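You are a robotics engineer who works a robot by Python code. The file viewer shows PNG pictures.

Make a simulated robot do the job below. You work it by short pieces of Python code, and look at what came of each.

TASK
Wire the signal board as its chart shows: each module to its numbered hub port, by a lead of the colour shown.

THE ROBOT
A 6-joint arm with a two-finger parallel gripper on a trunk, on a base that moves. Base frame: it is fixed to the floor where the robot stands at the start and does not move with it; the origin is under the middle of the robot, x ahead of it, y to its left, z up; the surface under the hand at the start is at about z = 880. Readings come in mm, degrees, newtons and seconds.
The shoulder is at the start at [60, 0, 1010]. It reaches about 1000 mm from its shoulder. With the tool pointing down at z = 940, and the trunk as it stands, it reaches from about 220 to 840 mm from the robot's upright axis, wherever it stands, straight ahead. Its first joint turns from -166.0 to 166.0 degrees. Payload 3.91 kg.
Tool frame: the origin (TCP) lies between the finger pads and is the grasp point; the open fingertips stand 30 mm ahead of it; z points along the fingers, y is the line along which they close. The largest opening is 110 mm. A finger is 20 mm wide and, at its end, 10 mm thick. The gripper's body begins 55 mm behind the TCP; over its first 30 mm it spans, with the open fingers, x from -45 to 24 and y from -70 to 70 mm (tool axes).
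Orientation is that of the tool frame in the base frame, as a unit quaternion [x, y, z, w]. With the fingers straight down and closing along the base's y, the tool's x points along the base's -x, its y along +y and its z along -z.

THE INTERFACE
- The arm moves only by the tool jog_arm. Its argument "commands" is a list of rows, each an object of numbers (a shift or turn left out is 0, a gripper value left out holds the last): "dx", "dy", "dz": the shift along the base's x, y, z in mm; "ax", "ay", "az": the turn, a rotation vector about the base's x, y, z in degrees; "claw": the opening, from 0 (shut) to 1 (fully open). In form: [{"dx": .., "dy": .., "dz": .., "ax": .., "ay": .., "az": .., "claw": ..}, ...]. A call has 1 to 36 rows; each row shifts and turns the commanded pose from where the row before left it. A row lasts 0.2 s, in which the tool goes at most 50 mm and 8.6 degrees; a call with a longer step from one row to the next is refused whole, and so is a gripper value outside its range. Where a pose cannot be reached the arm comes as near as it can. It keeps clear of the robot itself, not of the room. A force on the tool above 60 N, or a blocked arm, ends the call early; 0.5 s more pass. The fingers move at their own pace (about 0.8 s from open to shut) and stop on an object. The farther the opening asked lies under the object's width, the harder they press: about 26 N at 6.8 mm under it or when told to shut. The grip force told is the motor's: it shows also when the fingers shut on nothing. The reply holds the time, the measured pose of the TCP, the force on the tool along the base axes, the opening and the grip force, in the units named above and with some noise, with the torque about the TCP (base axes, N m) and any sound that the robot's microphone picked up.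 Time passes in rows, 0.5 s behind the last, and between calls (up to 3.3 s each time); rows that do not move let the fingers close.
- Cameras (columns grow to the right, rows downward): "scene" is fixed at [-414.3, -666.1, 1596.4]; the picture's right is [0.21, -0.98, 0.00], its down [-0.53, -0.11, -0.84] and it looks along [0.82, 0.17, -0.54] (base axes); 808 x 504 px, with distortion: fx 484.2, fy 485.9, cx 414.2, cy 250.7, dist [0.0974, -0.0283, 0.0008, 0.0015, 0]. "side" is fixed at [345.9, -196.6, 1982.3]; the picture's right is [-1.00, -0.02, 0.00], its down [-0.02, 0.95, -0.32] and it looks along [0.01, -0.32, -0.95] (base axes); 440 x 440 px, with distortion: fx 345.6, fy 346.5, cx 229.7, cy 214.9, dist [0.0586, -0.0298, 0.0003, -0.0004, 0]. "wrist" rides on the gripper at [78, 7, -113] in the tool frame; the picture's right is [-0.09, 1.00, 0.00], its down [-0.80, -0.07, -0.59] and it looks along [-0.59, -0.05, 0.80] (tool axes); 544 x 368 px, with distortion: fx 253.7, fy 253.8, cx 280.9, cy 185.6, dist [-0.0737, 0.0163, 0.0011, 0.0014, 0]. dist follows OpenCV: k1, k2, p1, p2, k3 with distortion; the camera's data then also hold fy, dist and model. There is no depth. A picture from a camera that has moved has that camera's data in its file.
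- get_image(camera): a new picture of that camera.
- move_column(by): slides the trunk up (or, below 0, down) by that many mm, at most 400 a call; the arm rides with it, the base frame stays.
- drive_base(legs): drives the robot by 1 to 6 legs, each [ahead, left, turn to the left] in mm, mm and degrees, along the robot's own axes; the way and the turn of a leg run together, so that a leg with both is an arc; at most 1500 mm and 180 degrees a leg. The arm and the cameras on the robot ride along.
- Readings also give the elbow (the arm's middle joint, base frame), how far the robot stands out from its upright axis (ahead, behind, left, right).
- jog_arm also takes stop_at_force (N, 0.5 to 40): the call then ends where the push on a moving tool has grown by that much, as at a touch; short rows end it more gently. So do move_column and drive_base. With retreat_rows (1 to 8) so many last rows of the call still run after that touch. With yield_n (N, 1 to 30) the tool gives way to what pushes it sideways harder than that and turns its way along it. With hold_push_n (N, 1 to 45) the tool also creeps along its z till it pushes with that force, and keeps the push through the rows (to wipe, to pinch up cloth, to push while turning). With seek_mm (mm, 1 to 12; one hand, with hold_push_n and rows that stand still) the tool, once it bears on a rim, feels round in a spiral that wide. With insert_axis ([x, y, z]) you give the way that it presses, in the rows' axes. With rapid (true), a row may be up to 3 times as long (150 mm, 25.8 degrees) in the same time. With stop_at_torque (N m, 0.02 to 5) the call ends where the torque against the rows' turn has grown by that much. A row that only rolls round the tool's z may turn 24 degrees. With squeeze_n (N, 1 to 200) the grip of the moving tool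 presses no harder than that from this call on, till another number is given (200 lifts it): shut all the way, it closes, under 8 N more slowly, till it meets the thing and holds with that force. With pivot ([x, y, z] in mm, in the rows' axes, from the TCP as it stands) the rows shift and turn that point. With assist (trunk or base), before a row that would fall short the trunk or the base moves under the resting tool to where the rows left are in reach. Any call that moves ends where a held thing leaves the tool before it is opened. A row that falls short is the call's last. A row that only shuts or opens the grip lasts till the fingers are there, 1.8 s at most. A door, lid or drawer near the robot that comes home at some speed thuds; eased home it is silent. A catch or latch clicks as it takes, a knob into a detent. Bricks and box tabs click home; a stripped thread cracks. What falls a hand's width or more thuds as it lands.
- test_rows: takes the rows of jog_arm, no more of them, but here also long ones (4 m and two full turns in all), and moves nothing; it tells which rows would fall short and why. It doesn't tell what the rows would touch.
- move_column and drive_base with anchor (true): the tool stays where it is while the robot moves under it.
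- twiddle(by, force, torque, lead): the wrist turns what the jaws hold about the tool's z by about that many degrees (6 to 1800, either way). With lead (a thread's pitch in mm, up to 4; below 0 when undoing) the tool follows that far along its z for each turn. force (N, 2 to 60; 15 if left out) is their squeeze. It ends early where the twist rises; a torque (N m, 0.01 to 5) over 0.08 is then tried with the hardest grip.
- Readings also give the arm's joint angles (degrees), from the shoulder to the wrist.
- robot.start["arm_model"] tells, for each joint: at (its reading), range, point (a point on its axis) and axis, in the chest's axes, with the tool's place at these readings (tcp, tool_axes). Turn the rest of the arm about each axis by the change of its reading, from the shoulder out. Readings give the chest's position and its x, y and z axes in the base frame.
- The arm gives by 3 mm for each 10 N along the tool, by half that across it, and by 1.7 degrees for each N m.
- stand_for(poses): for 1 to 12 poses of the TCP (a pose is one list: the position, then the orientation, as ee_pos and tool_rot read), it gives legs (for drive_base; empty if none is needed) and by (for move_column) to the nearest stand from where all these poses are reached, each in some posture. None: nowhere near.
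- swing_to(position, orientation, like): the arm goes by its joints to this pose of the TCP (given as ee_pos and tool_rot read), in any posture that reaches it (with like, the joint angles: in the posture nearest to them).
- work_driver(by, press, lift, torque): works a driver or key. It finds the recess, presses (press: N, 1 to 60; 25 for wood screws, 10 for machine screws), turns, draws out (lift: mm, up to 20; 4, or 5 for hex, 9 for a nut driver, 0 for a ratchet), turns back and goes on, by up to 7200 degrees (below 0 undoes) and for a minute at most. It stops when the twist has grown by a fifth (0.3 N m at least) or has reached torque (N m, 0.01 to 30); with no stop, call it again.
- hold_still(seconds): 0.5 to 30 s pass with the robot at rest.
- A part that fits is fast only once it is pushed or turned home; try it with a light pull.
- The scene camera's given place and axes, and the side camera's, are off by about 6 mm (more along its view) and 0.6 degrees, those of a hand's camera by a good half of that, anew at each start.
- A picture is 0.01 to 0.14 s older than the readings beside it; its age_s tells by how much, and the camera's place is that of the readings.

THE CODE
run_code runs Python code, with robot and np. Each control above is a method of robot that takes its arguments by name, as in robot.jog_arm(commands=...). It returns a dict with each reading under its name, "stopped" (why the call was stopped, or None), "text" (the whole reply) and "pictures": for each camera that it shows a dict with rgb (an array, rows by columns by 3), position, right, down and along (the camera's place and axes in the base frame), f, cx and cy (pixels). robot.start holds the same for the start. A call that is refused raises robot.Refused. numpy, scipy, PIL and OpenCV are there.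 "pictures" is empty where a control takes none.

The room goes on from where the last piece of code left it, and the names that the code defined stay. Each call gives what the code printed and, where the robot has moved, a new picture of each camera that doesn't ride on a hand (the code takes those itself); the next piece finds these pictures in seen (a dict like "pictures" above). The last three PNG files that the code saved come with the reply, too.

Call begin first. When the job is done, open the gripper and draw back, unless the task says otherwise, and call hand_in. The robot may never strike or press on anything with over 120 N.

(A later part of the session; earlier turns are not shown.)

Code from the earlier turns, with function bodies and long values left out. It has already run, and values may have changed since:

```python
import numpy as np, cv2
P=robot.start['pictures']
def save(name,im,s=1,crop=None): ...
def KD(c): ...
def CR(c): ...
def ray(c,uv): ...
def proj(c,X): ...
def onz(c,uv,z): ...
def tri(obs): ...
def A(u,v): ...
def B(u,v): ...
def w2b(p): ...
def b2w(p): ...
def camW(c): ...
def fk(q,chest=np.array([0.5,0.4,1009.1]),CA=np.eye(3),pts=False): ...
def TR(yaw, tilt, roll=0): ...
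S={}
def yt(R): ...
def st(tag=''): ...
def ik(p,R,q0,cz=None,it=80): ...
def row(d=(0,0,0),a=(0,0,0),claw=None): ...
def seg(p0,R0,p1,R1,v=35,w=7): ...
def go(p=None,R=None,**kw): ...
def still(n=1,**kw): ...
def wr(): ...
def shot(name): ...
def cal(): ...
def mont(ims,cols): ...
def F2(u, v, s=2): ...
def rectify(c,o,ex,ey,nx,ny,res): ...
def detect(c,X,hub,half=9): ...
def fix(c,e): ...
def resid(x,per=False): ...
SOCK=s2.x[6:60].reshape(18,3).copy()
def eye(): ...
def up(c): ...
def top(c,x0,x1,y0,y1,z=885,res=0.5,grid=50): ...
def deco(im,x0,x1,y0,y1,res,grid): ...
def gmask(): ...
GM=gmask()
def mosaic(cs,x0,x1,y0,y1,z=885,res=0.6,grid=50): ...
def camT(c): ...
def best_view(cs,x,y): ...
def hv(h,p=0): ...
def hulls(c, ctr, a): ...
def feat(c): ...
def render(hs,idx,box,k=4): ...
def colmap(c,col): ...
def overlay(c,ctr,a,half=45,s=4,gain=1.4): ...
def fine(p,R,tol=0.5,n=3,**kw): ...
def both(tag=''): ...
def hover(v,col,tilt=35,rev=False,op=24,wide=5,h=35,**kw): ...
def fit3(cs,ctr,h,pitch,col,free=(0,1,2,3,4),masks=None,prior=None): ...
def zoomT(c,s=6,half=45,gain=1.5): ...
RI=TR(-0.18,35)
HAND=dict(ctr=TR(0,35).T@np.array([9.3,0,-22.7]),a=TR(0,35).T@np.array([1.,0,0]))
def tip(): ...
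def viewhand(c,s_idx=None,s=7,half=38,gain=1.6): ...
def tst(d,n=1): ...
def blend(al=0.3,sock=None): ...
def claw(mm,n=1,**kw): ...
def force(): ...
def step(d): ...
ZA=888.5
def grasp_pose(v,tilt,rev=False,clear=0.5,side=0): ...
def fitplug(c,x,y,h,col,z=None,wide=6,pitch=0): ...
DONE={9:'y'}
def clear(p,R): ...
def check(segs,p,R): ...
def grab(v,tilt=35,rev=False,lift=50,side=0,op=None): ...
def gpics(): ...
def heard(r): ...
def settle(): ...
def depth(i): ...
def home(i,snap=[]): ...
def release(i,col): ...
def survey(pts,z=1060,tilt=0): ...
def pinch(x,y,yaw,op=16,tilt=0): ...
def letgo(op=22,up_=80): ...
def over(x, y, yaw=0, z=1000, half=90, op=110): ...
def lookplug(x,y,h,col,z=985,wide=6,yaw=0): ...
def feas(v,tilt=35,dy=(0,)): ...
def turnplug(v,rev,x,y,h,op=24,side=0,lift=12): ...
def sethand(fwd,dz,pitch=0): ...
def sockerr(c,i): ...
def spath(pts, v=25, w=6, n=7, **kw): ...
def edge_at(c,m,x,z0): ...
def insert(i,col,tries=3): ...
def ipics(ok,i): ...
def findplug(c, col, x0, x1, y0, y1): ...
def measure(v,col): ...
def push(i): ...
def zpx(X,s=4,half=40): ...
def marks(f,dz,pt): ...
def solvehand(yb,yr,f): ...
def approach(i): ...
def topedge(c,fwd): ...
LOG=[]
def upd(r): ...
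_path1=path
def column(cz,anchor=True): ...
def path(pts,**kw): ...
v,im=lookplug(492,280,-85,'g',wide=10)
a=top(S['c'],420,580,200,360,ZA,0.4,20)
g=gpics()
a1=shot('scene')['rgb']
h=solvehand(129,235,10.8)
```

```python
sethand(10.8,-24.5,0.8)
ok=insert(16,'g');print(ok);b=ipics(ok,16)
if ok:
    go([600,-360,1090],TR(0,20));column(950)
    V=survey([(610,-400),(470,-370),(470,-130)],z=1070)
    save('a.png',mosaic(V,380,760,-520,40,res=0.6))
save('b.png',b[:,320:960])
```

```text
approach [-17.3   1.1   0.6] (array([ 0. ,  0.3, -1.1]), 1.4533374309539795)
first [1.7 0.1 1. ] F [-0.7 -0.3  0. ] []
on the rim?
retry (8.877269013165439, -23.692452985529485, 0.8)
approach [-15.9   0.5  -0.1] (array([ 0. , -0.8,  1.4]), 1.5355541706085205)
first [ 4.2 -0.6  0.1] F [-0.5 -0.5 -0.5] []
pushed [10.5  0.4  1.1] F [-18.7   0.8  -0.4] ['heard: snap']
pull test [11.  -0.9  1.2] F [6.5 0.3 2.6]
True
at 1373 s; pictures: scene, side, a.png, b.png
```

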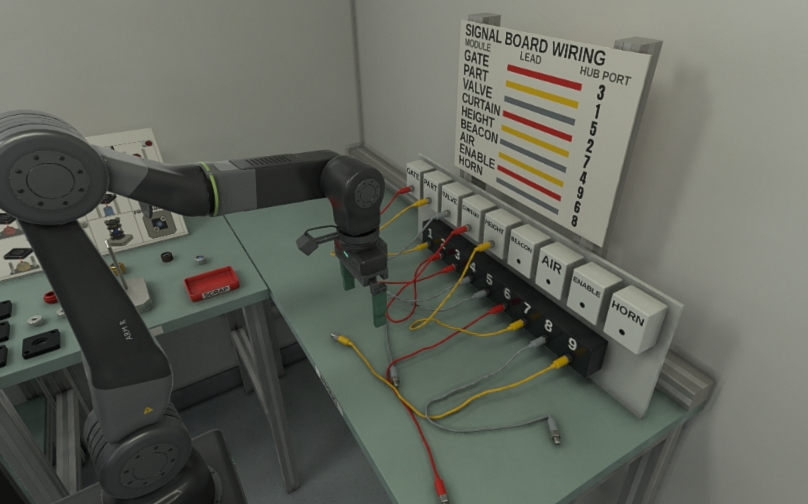

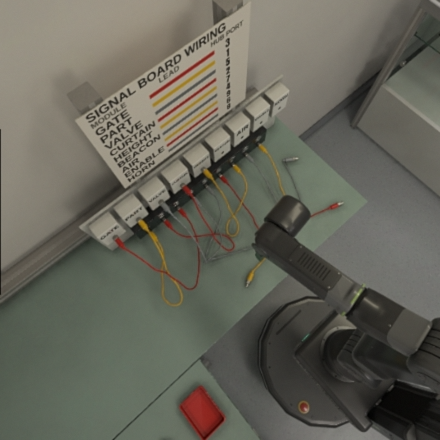

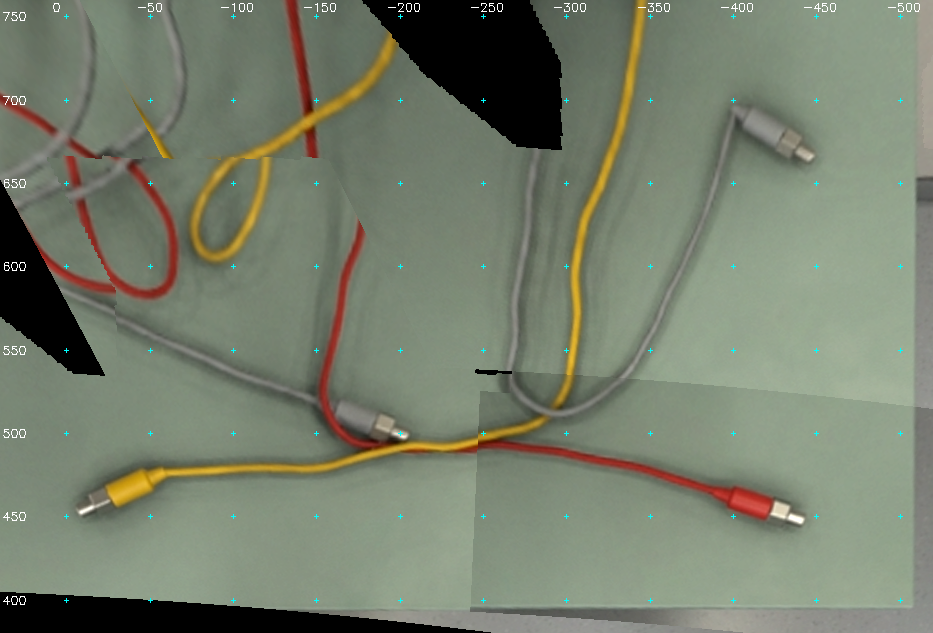

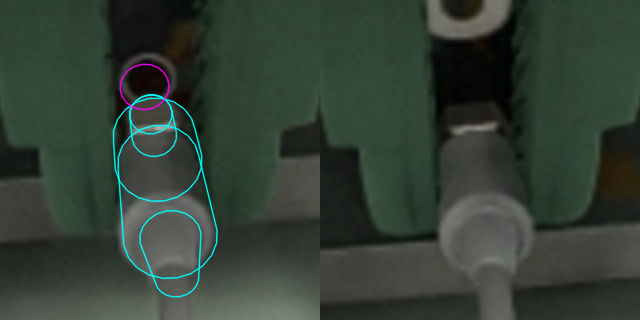

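```python
go([560,-380,1090],TR(-10,0),v=45)
pinch(622,-380,-20,op=24);a=S['im']
if S['gap']>2:
    go(S['C']+[0,0,6],v=6);go([550,-400,915],TR(-10,0),v=8);go(S['C']-[0,0,4]);letgo()
b=over(610,-420,0,1010,90);print(findplug(S['c'],'g',540,720,-500,-350))
save('a.png',mont([a,b],2))
```

```text
down [-0.5  1.3  0.8] True
pinch t=1381 p [ 620.3 -379.6  910.4] ytb [-20.3  -0.1   0.3] F [-0.7  0.5  0.6] gap 3.2 grip 26.1 q [20. 44. 67.  0. 69.  0.] cz 948.1 
[array([ 622.2, -434.8,   51.6])]
at 1388 s; pictures: scene, side, a.png
```

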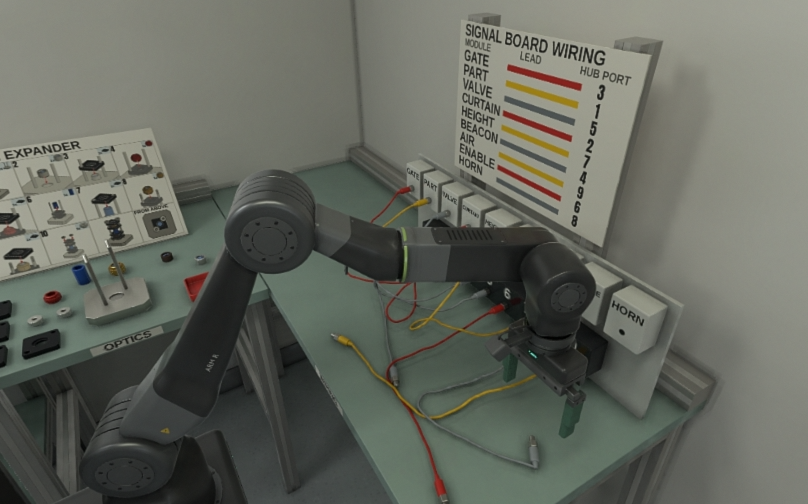

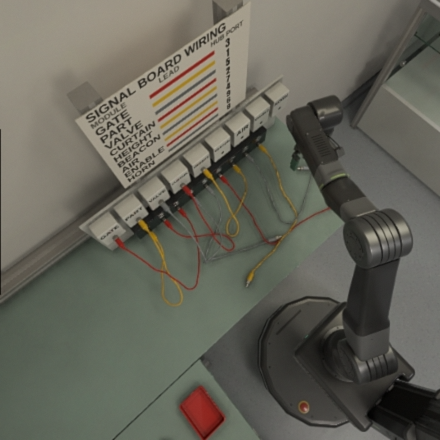

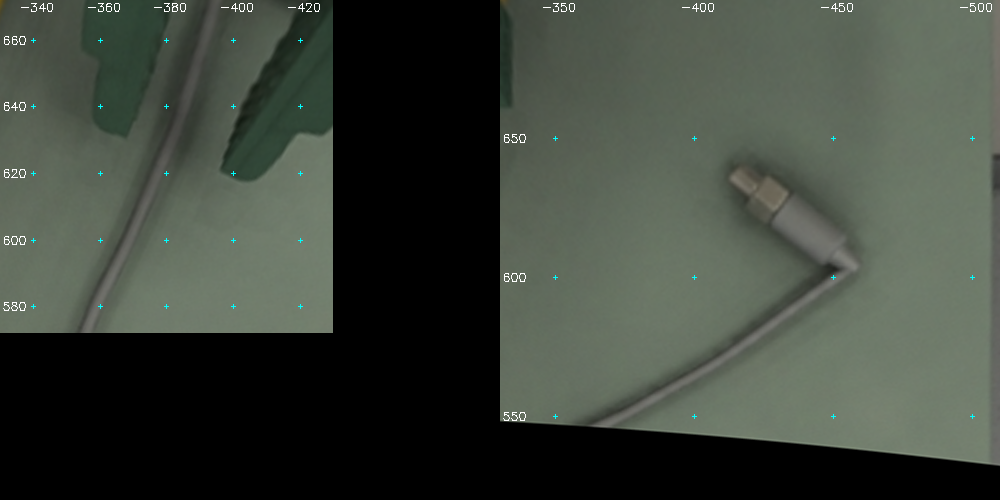

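```python
v=fitplug(S['c'],618,-440,53,'g',wide=3);print(v);feas(v)
go([600,-450,1000],TR(40,20),w=8,claw=24/110);column(900)
ok=grab(v,op=24,lift=40);measure(v,'g');g=gpics()
path([([600,-450,1060],TR(25,35)),([670,-434,1100],RI)],v=18,w=6);st()
save('a.png',np.hstack([g[:,320:640],viewhand(S['c'],None,4,40)]))
```

```text
[ 617.3 -440.5   51.2]
0 950 [  39.   49.   59.   36.   75. -100.] 0.0
0 1100 [  39.   61.   62.   40.   63. -110.] 0.0
down [1.6 0.6 0.2] touch
shut t=1397 p [ 611.3 -448.9  910.4] ytb [51.2 35.2  0. ] F [-0.7 -0.   2.3] gap 12.6 grip 25.5 q [ 39.  45.  57.  36.  80. -97.] cz 901.8 
in hand fwd 9.4 dz -24.1 -24.05 None heights -21.9
 t=1401 p [ 668.2 -433.  1101.6] ytb [-0.2 35.1 -0.3] F [-0.9  0.7  0.7] gap 12.6 grip 25.3 q [ 28.  31.  52.  16.  66. -30.] cz 901.8
at 1401 s; pictures: scene, side, a.png
```

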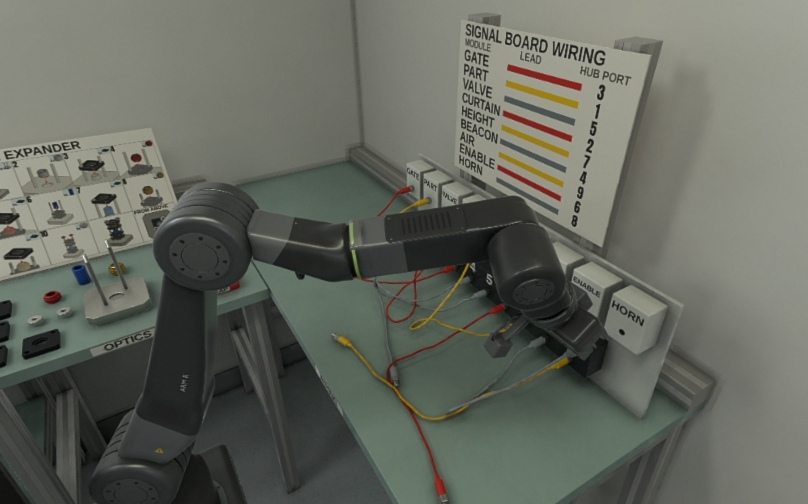

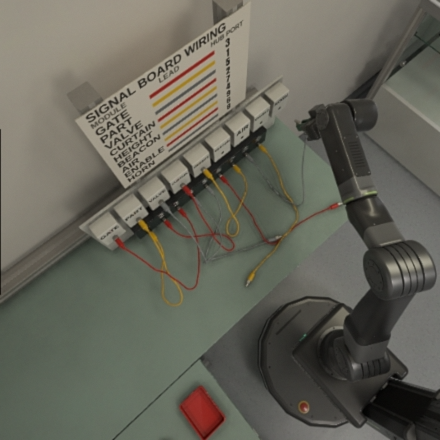

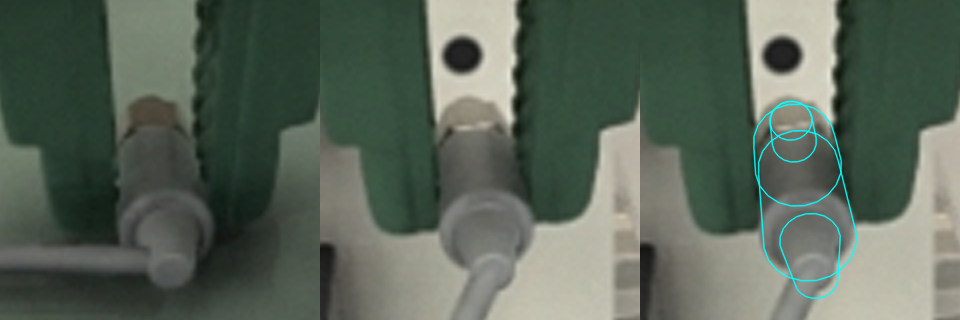

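```python
h=solvehand(129,230,9);print(h);sethand(*h)
ok=insert(8,'g');print(ok);b=ipics(ok,8)
if ok:
    go([540,-350,1180],TR(0,20));column(980);go([470,-60,1100],TR(0,0),v=45)
    v,im=lookplug(466,-36,115,'y',wide=5);feas(v)
    save('a.png',np.hstack([b[:,320:960],cv2.resize(im,(320,320))]))
else: save('a.png',b)
```

```text
(9, np.float64(-23.731101576905036), np.float64(-1.222480351559315))
approach [-17.1  -0.1  -1. ] (array([ 0. , -0.6,  1.1]), 1.3854731321334839)
first [ 5.9 -0.8 -0.3] F [-0.4 -2.2  0.5] []
pushed [12.3 -0.8 -0. ] F [-19.    1.6  -2.9] ['heard: snap']
pull test [11.9 -0.6 -0.2] F [ 3.5 -2.2  0.3]
True
plug [465.6 -42.3 108.2]
0 950 [  -1.   28.   96.   36.   71. -123.] 0.0
0 1100 [  -1.   47.   98.   42.   55. -138.] 0.0
at 1425 s; pictures: scene, side, a.png
```

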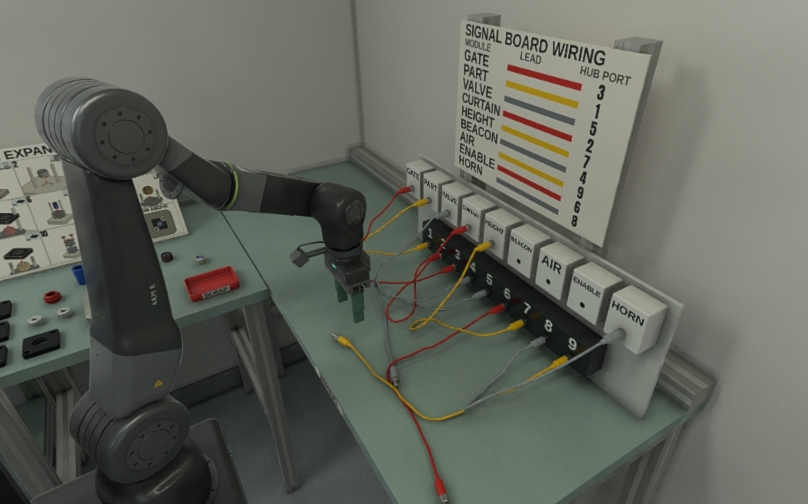

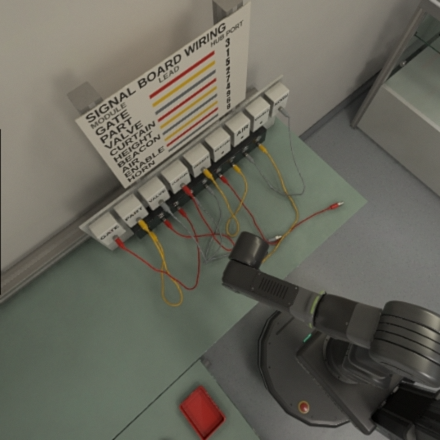

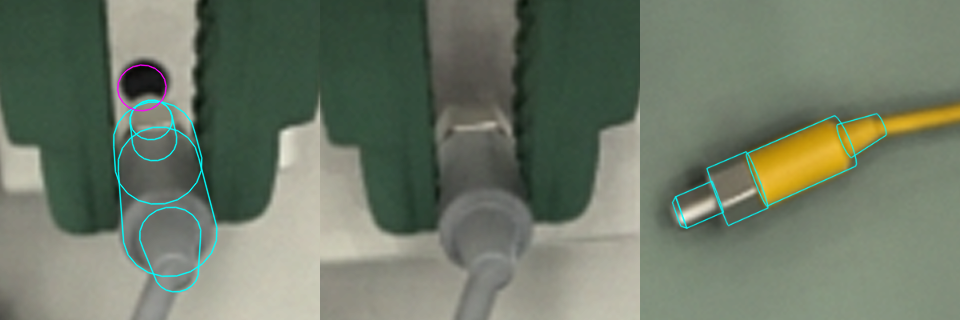

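```python
go([468,-50,1000],TR(65,20),w=8,claw=26/110)
ok=grab(v,op=26,lift=40);measure(v,'y');g=gpics()
path([([470,-110,1040],TR(60,35)),([490,-220,1120],TR(15,35))],v=18,w=6);column(890)
path([([560,-270,1130],TR(0,35)),([670,-278,1100],RI)],v=15,w=6);st()
save('a.png',np.hstack([g[:,320:640],viewhand(S['c'],None,4,40)]))
```

```text
down [ 0.1  0.1 -0.2] touch
shut t=1436 p [468.3 -51.1 911.6] ytb [108.2  35.    0.2] F [-0.5 -0.4  2.6] gap 12.4 grip 26.1 q [  -1.   31.   97.   36.   68. -126.] cz 979.0 
in hand fwd 9.6 dz -21.7 -21.3 -21.9 heights -23.1
 t=1447 p [ 671.7 -279.3 1097.3] ytb [-0.  34.8 -0.2] F [ 0.1 -0.1 -0.3] gap 12.3 grip 26.2 q [ 11.  22.  65.   7.  58. -13.] cz 893.7
at 1447 s; pictures: scene, side, a.png
```

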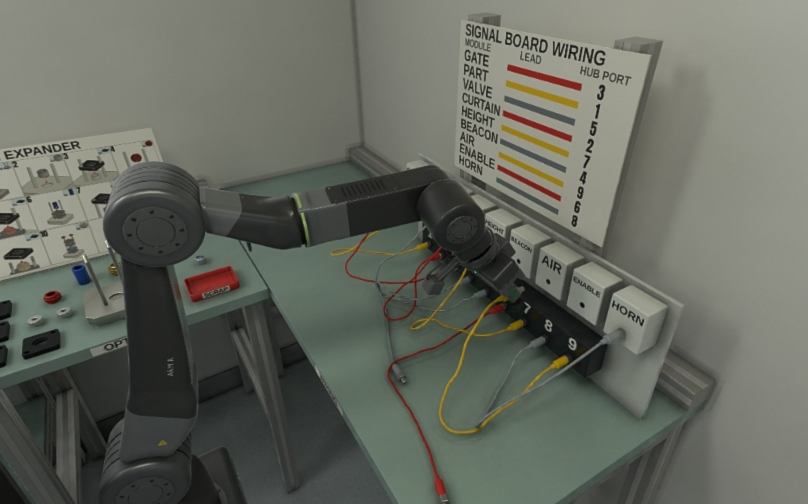

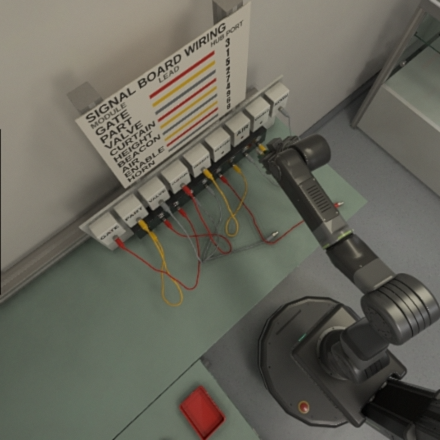

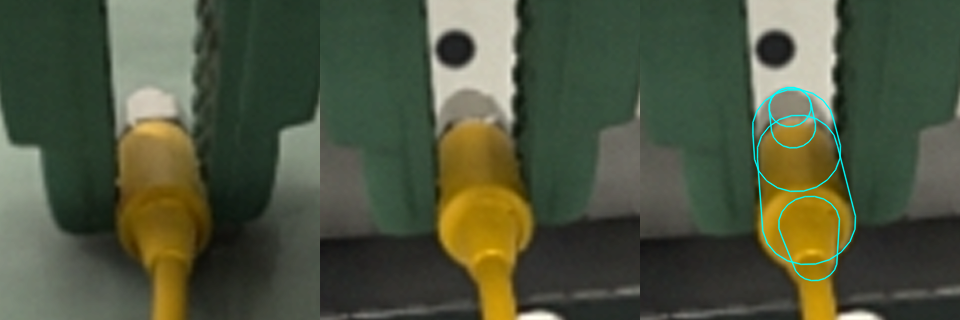

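```python
h=solvehand(122,228,10);print(h);sethand(*h)
ok=insert(6,'y');print(ok);b=ipics(ok,6)
if ok:
    go([540,-330,1190],TR(0,20));column(980);go([460,-400,1100],TR(0,0),v=45)
    v,im=lookplug(458,-410,-105,'r',wide=4,z=1000);feas(v)
    save('a.png',np.hstack([b[:,320:960],cv2.resize(im,(320,320))]))
else: save('a.png',b)
```

```text
(10, np.float64(-23.364155228734937), np.float64(1.6410993392035018))
approach [-16.9  -0.1   0.5] (array([ 0. ,  0.3, -0.2]), 1.2337989807128906)
first [ 4.3 -0.5  0.3] F [-1.2 -0.4  1.9] []
pushed [9.  0.3 0.1] F [-18.1  -0.   -0.6] ['heard: snap']
pull test [10.2 -0.1  0.6] F [4.5 1.8 2. ]
True
plug [ 456.2 -408.7 -108.4]
0 950 [ 17.  32. 104. -45.  55. 122.] 0.0
0 1100 [ 19.  50. 109. -64.  40. 147.] 0.0
at 1472 s; pictures: scene, side, a.png
```

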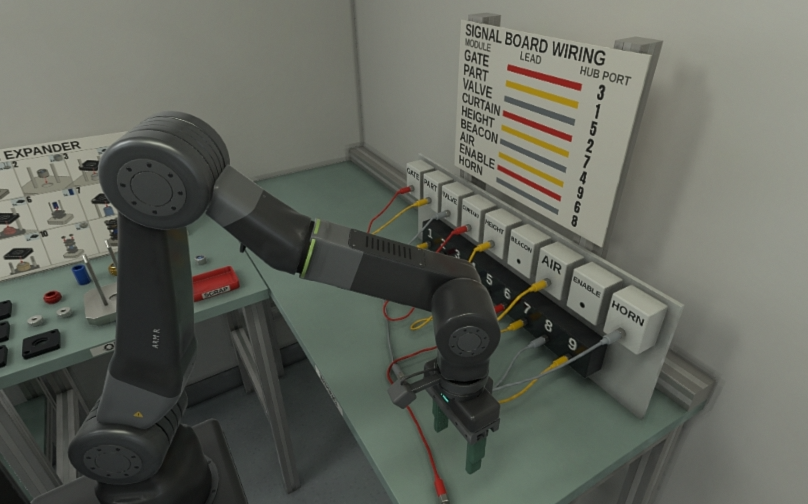

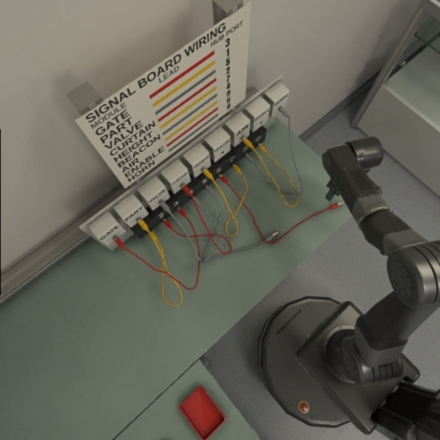

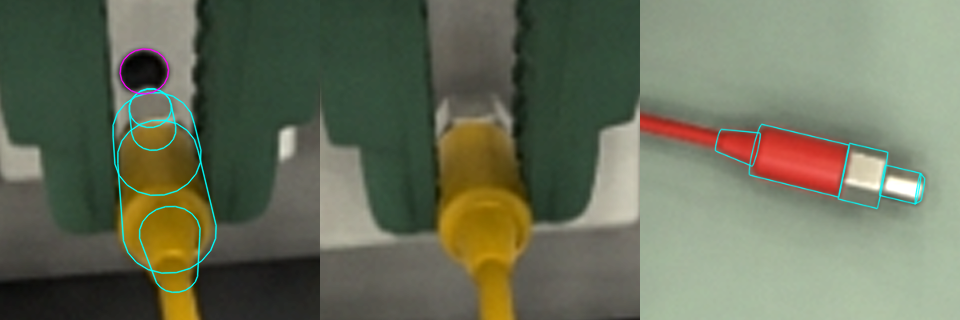

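```python
go([450,-410,1020],TR(-60,15),w=8,claw=26/110)
ok=grab(v,op=26,lift=40);measure(v,'r');g=gpics()
path([([455,-370,1070],TR(-70,35)),([490,-340,1160],TR(-20,35))],v=18,w=6);column(890)
path([([580,-356,1160],TR(0,35)),([670,-356,1105],RI)],v=15,w=6);st()
save('a.png',np.hstack([g[:,320:640],viewhand(S['c'],None,4,40)]))
```

```text
down [-1.1 -1.4  0.8] touch
shut t=1481 p [ 456.8 -400.   910.4] ytb [-108.3   34.9   -0.1] F [0.8 0.6 0. ] gap 12.6 grip 26.1 q [ 17.  35. 106. -47.  51. 126.] cz 978.3 
in hand fwd 8.4 dz -22.9 -22.675 -23.025 heights -21.9
 t=1493 p [ 670.2 -357.2 1105.7] ytb [ 0.1 35.  -0. ] F [-0.8  0.2 -1.2] gap 12.5 grip 26.0 q [ 20.  26.  58.  13.  63. -22.] cz 892.2
at 1493 s; pictures: scene, side, a.png
```

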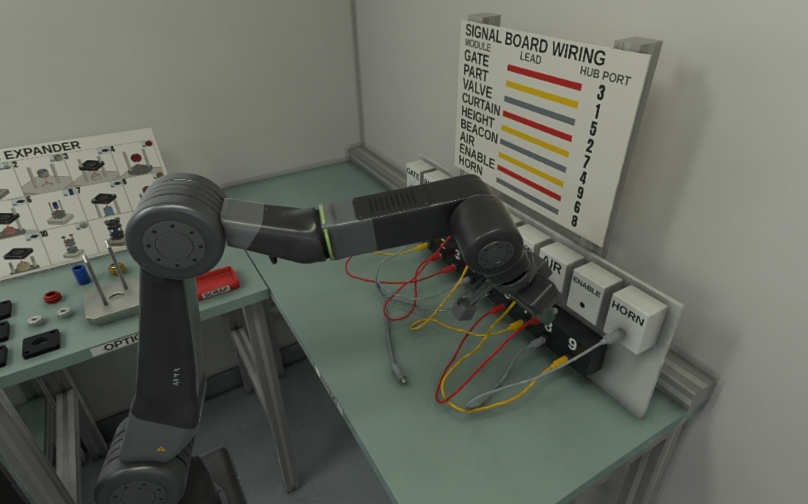

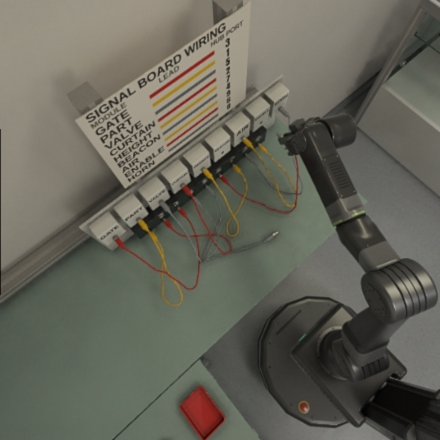

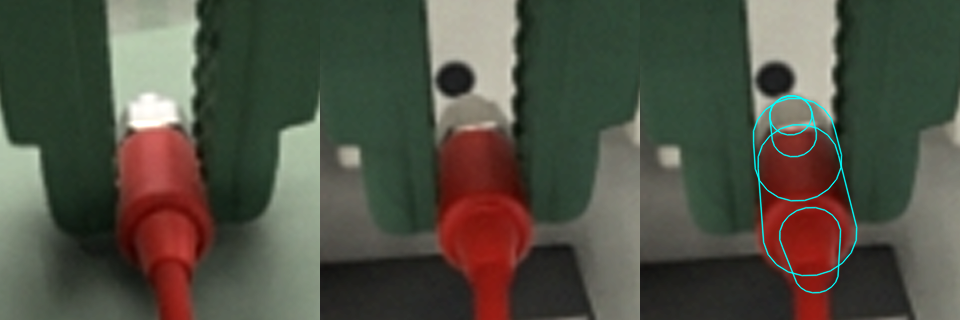

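```python
h=solvehand(129,234,8.7);print(h);sethand(*h)
ok=insert(7,'r');print(ok);b=ipics(ok,7)
if ok:
    go([540,-300,1200],TR(0,20));column(980);go([490,-180,1110],TR(0,0),v=45)
    v,im=lookplug(517,-172,-100,'g',wide=8,z=1020);feas(v)
    save('a.png',np.hstack([b[:,320:960],cv2.resize(im,(320,320))]))
else: save('a.png',b)
```

```text
(8.7, np.float64(-23.883990819420294), np.float64(0.45071494180016747))
approach [-15.6  -0.3  -1.7] (array([0. , 1.3, 0.9]), 1.3912608623504639)
first [4.7 0.4 0.9] F [-1.5  0.4 -0.5] []
pushed [11.   0.6  1.6] F [-21.1   2.1  -3.5] ['heard: snap']
pull test [11.3 -0.   2. ] F [ 7.9 -0.9  0.5]
True
plug [ 518.3 -170.9  -95.2]
0 950 [-17.  33. 102. -36.  65. 133.] 0.0
0 1100 [-16.  51. 106. -46.  48. 151.] 0.0
at 1518 s; pictures: scene, side, a.png
```

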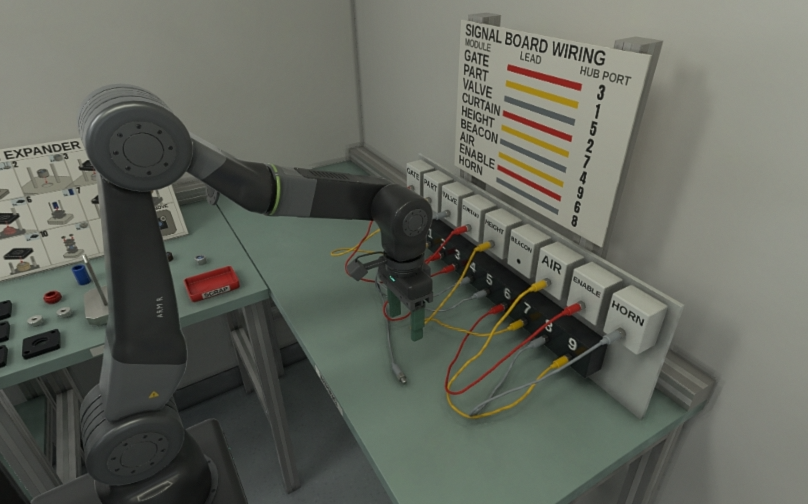

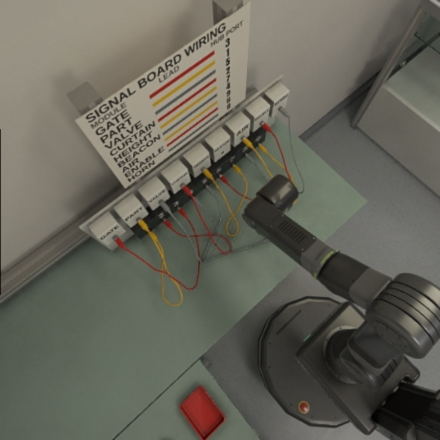

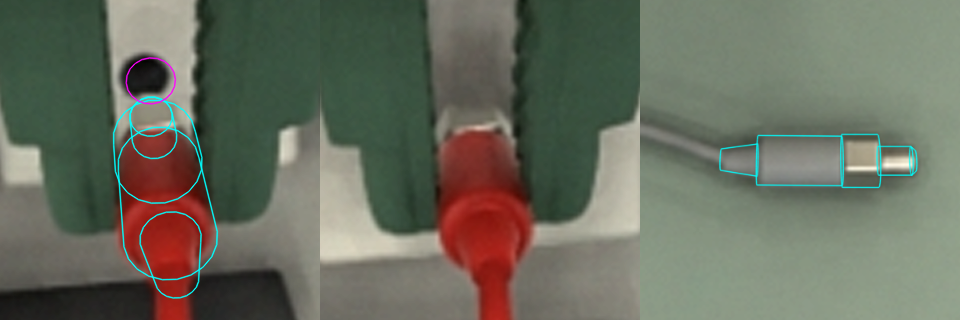

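```python
go([505,-170,1030],TR(-60,15),w=8,claw=26/110)
ok=grab(v,op=26,lift=40);measure(v,'g');g=gpics();print(HAND['fd'])
path([([520,-150,1050],TR(-55,35)),([540,-150,1110],TR(-15,35))],v=15,w=5);column(890);st()
r=go([670,-200,1100],RI,v=8,w=5,stop_at_force=3.5);print(force());st()
save('a.png',np.hstack([g[:,320:640],viewhand(S['c'],None,4,40)]))
```

```text
down [0.4 0.3 0.7] touch
shut t=1528 p [ 518.2 -159.8  910.9] ytb [-95.3  35.    0. ] F [-0.   1.1 -0.4] gap 12.5 grip 26.3 q [-17.  36. 103. -37.  62. 136.] cz 979.2 
in hand fwd 10.7 dz -21.7 -21.675 None heights -22.4
(11.558565691570516, np.float64(-22.755), 0)
 t=1536 p [ 540.1 -150.4 1108.3] ytb [-14.7  35.   -0.1] F [-0.3 -0.2 -1.1] gap 12.4 grip 26.5 q [-11.   2.  90. -18.  57.  32.] cz 890.3 
[-0.4  0.6 -1. ]
 t=1544 p [ 670.9 -200.3 1098.8] ytb [-0.3 35.1  0.2] F [-0.4  0.6 -1. ] gap 12.4 grip 26.5 q [ 2. 20. 69.  1. 56. -1.] cz 890.3
at 1544 s; pictures: scene, side, a.png
```

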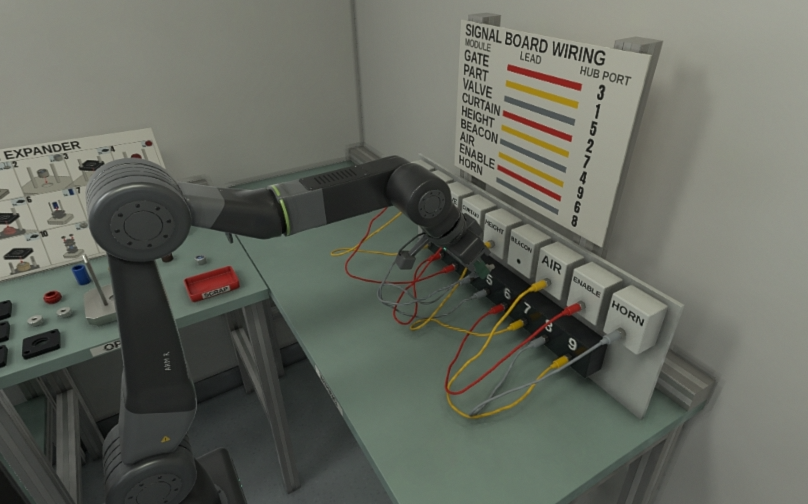

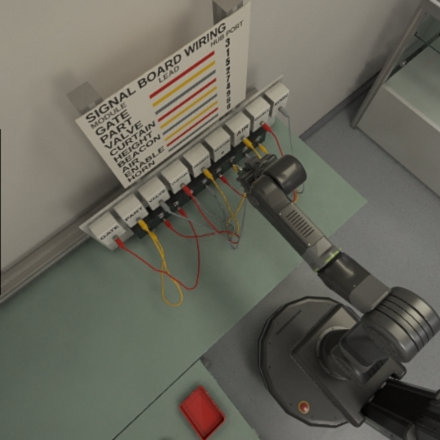

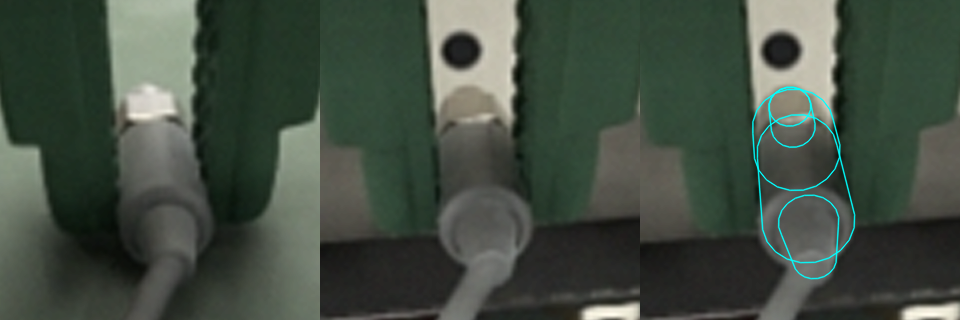

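```python
h=solvehand(121,225,10.8);print(h);sethand(*h)
ok=insert(5,'g');print(ok)
if ok:
    go([590,-124,1230],TR(0,35),claw=1);column(1050)
    go([600,-124,1330],TR(0,62));c=S['c']
    save('a.png',rectify(c,(830,-124,1295),(0,-1,0),(0,0,-1),760,600,0.6))
    go([520,-124,1180],TR(0,38));column(950);eye()
    save('b.png',up(S['c']),2.4)
else: save('a.png',ipics(ok,5))
print(sorted(DONE.items()))
```

```text
(10.8, np.float64(-23.423993134123187), np.float64(1.0436451898914287))
approach [-16.1  -0.5  -0.1] (array([0. , 0. , 1.1]), 1.283637285232544)
first [-0.2  1.7  0.4] F [ 0.1 -1.  -0.1] []
on the rim?
retry (10.788935725192552, np.float64(-23.419346138704057), np.float64(1.0436451898914287))
approach [-17.8  -0.4   0.7] (array([ 0. , -0.9,  0.9]), 1.298888921737671)
first [ 4.6 -0.3 -0.1] F [ 1.1 -1.  -0.9] []
pushed [11.  -0.8  0.3] F [-19.7   2.   -3.3] ['heard: snap']
pull test [10.9 -0.6  0.7] F [ 3.6  1.3 -0.4]
True
[(0, 'r'), (1, 'y'), (2, 'g'), (3, 'r'), (4, 'y'), (5, 'g'), (6, 'y'), (7, 'r'), (8, 'g'), (9, 'y'), (10, 'r'), (11, 'r'), (12, 'g'), (13, 'g'), (14, 'r'), (15, 'y'), (16, 'g'), (17, 'y')]
at 1579 s; pictures: scene, side, a.png, b.png
```

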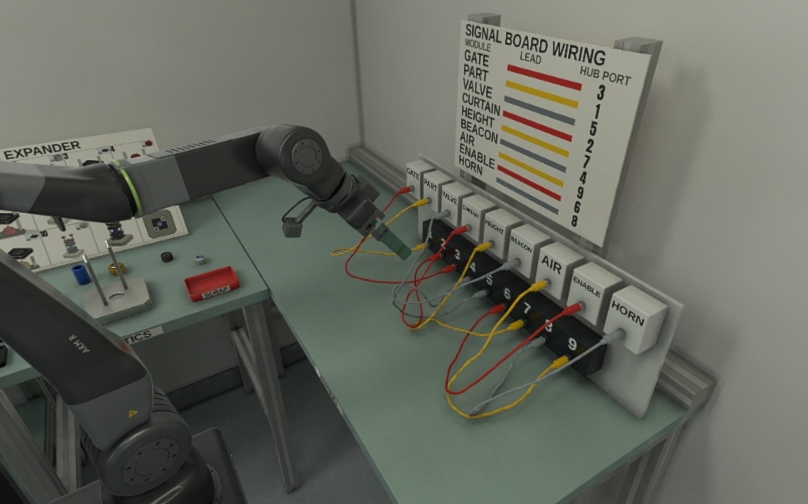

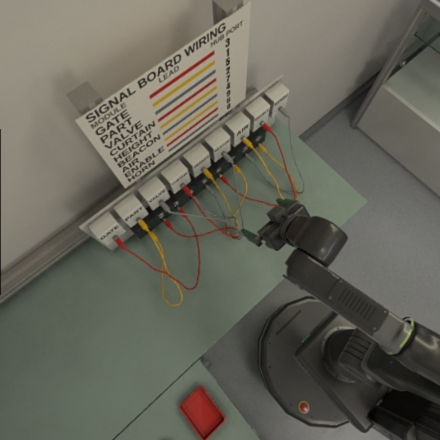

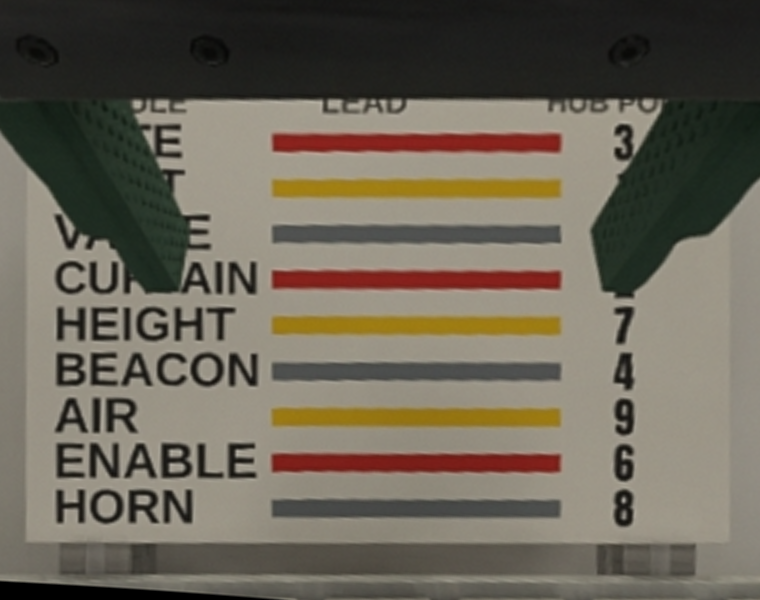

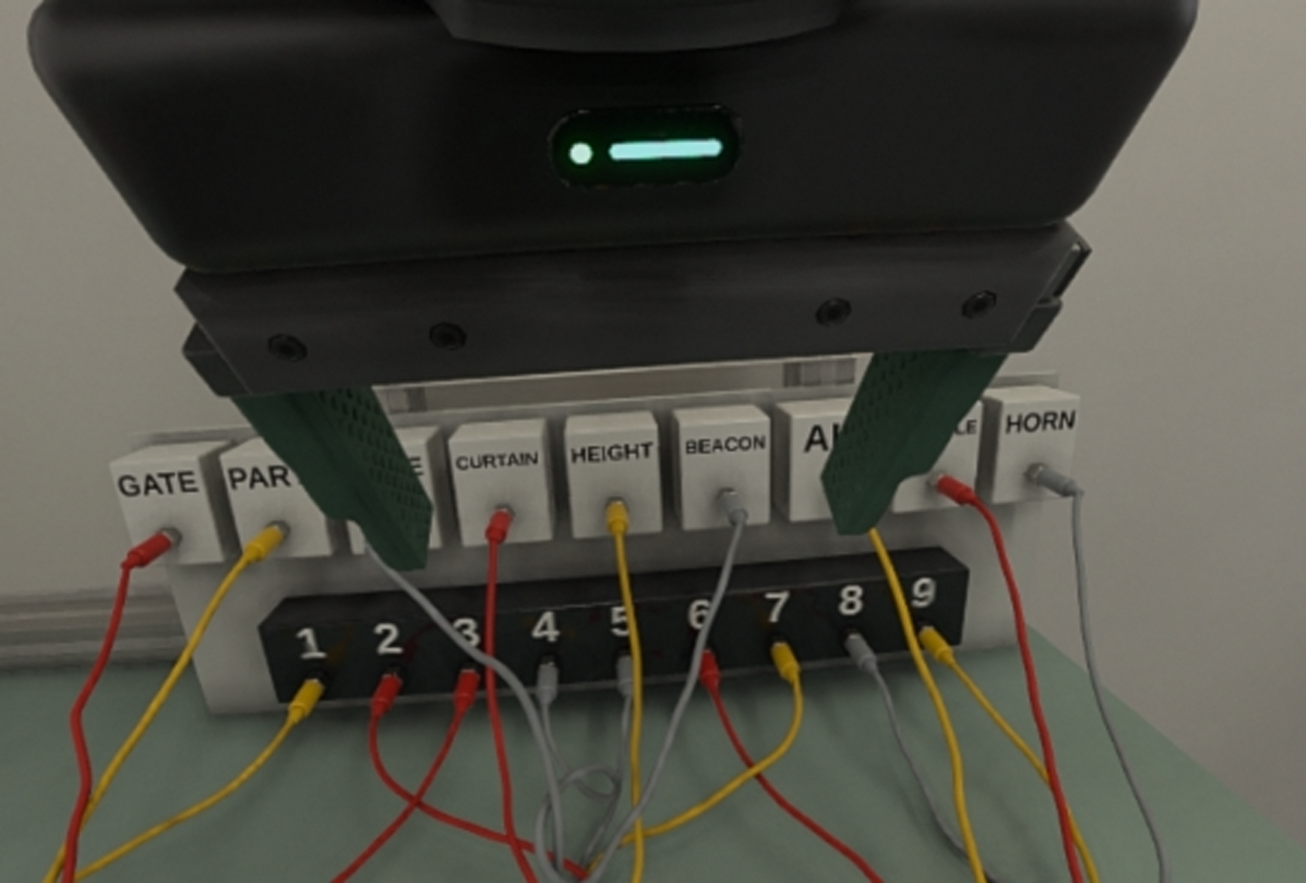

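```python
column(1080)
VV=[]
for y in (150,-10,-160,-310,-400):
    go([690,y,1200],TR(0,5),v=40);VV.append(S['c'])
ims=[]
for i in range(18):
    ctr=SOCK[i]-[23,0,0]
    cand=[]
    for c in VV:
        uv=proj(c,np.array([ctr+[12,0,0],ctr-[22,0,0]])).astype(int)
        if (uv[:,0]>15).all() and (uv[:,0]<528).all() and GM[uv[:,1].clip(0,367),uv[:,0]].all(): cand.append((abs(abs(c['position'][1]-ctr[1])-(10 if i<9 else 40)),id(c),c))
    c=min(cand)[2];ims.append(overlay(c,ctr,np.array([1.,0,0]),28 if i<9 else 21,6 if i<9 else 8,1.5 if i<9 else 2.2))
save('a.png',mont([cv2.resize(i,(240,240),interpolation=cv2.INTER_AREA) for i in ims],6))
print([l for t in LOG for l in t.split('\n') if l.startswith('heard')])
```

```text
['heard: snap', 'heard: snap', 'heard: snap', 'heard: snap', 'heard: snap']
at 1591 s; pictures: scene, side, a.png
```

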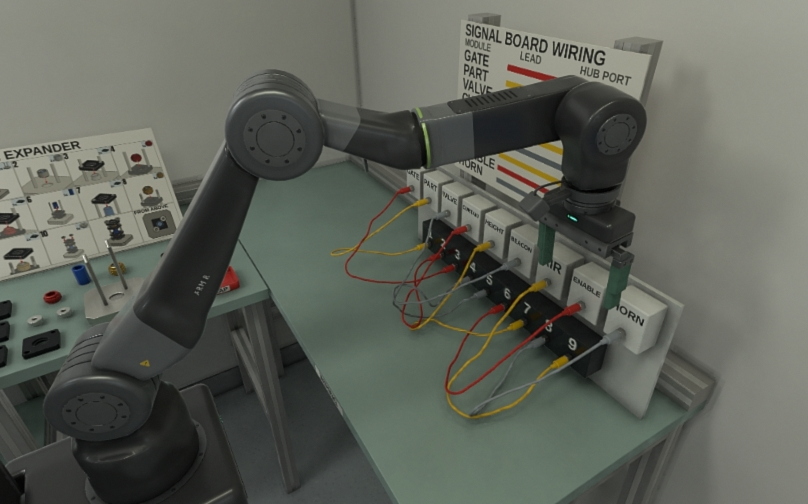

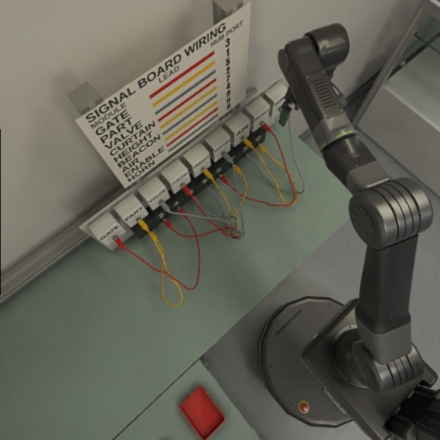

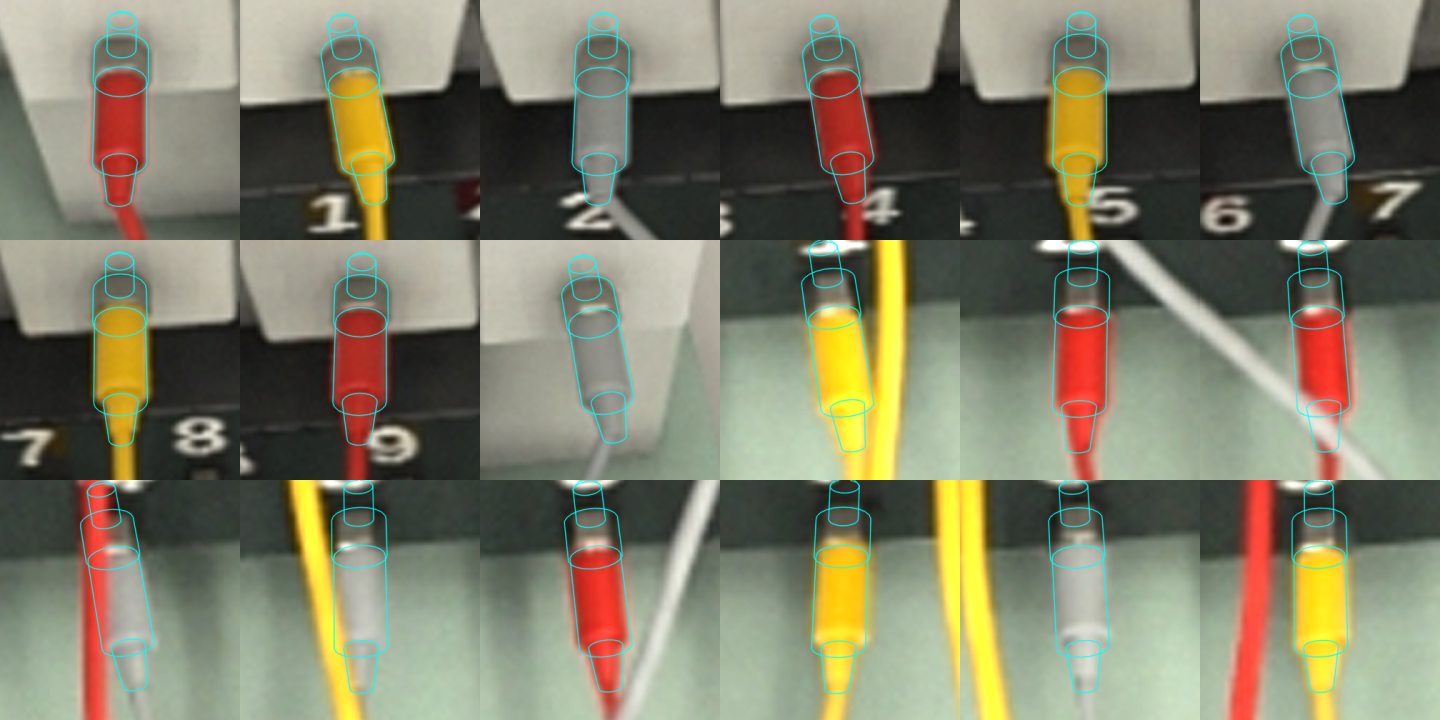

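```python
go([560,-300,1260],TR(0,5),v=35);go([430,-124,1330],TR(0,0),v=35,claw=1)
r=upd(robot.hold_still(seconds=5));st();print(heard(r))
s=shot('scene')['rgb']
save('a.png',s[140:450,320:700],3)
save('b.png',np.hstack([P['scene']['rgb'][120:380,0:280],s[120:380,0:280]]),2)
```

```text
t=1600 p [ 427.  -123.5 1329.9] ytb [-0.3  0.1 -0.2] F [ 0.8 -0.8 -1.4] gap 109.8 grip 0.0 q [-11.   2.  76.  -0. 102.  12.] cz 1075.3 
[]
at 1600 s; pictures: scene, side, a.png, b.png
```

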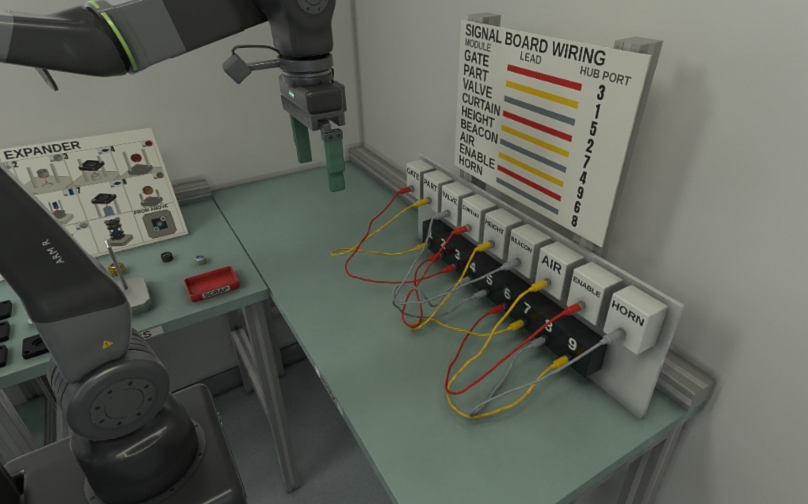

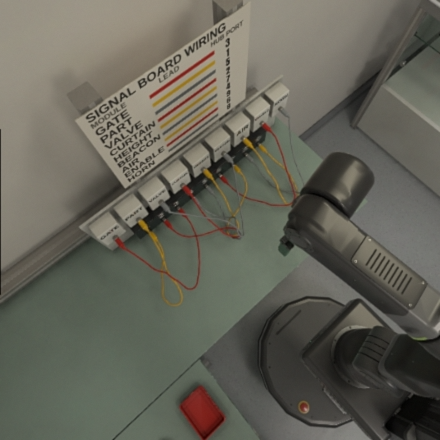

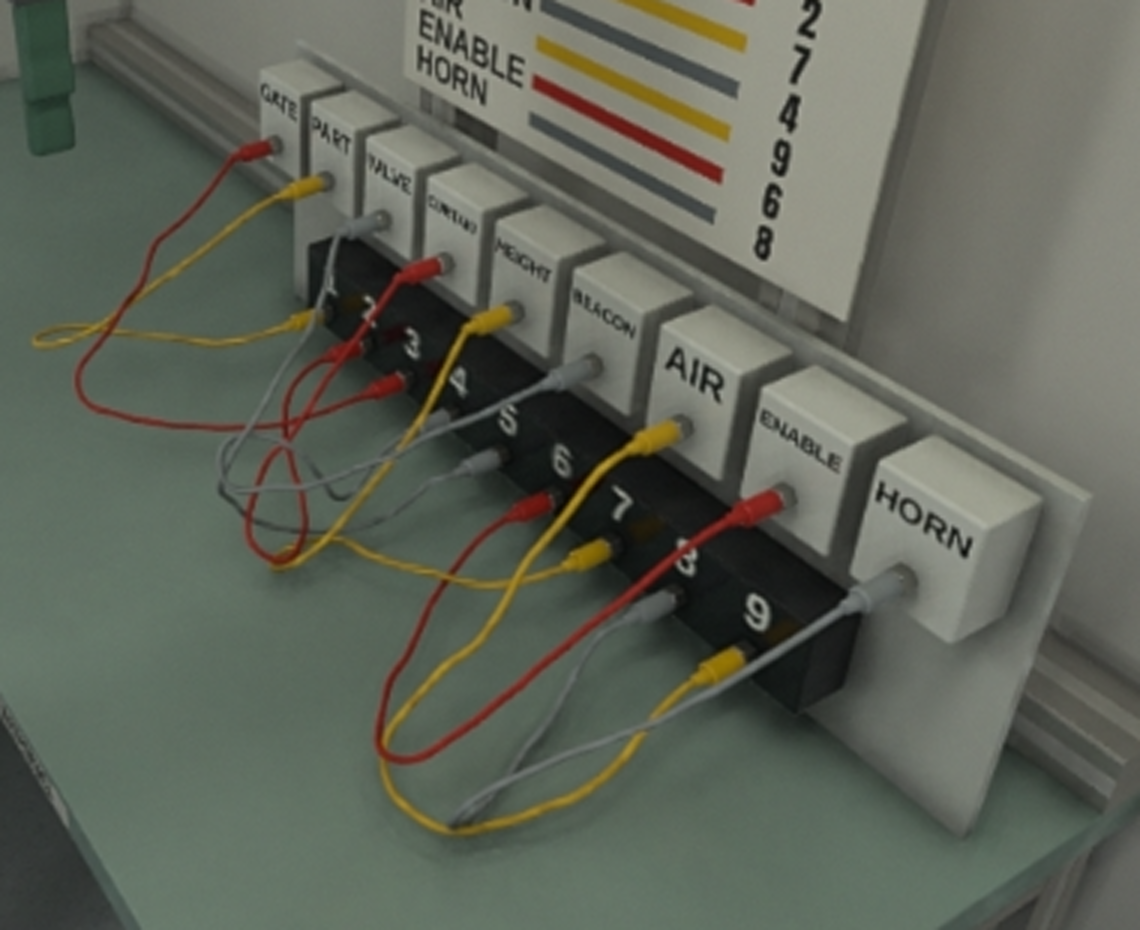

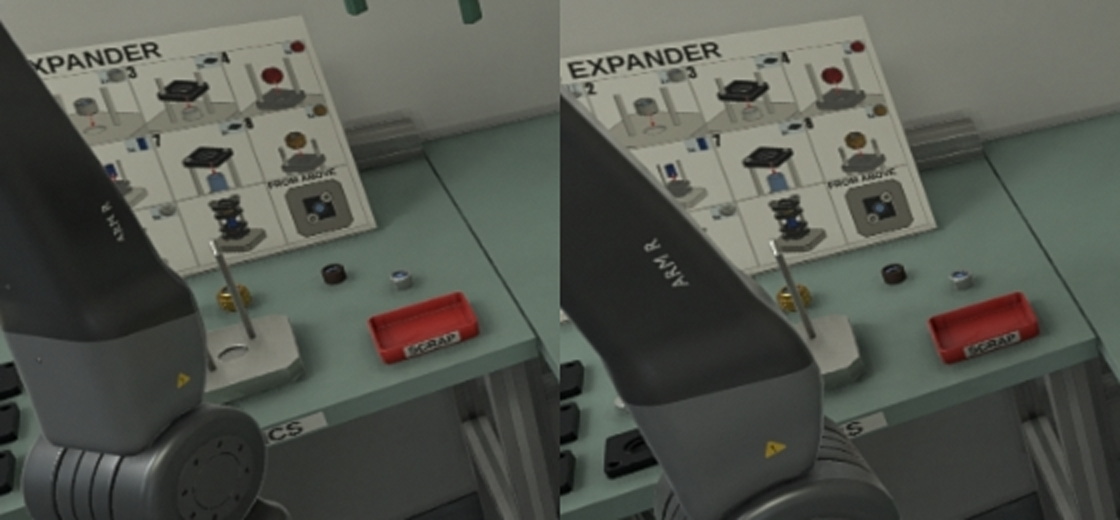

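Request:
hand_in()

```text
Handed in.
```

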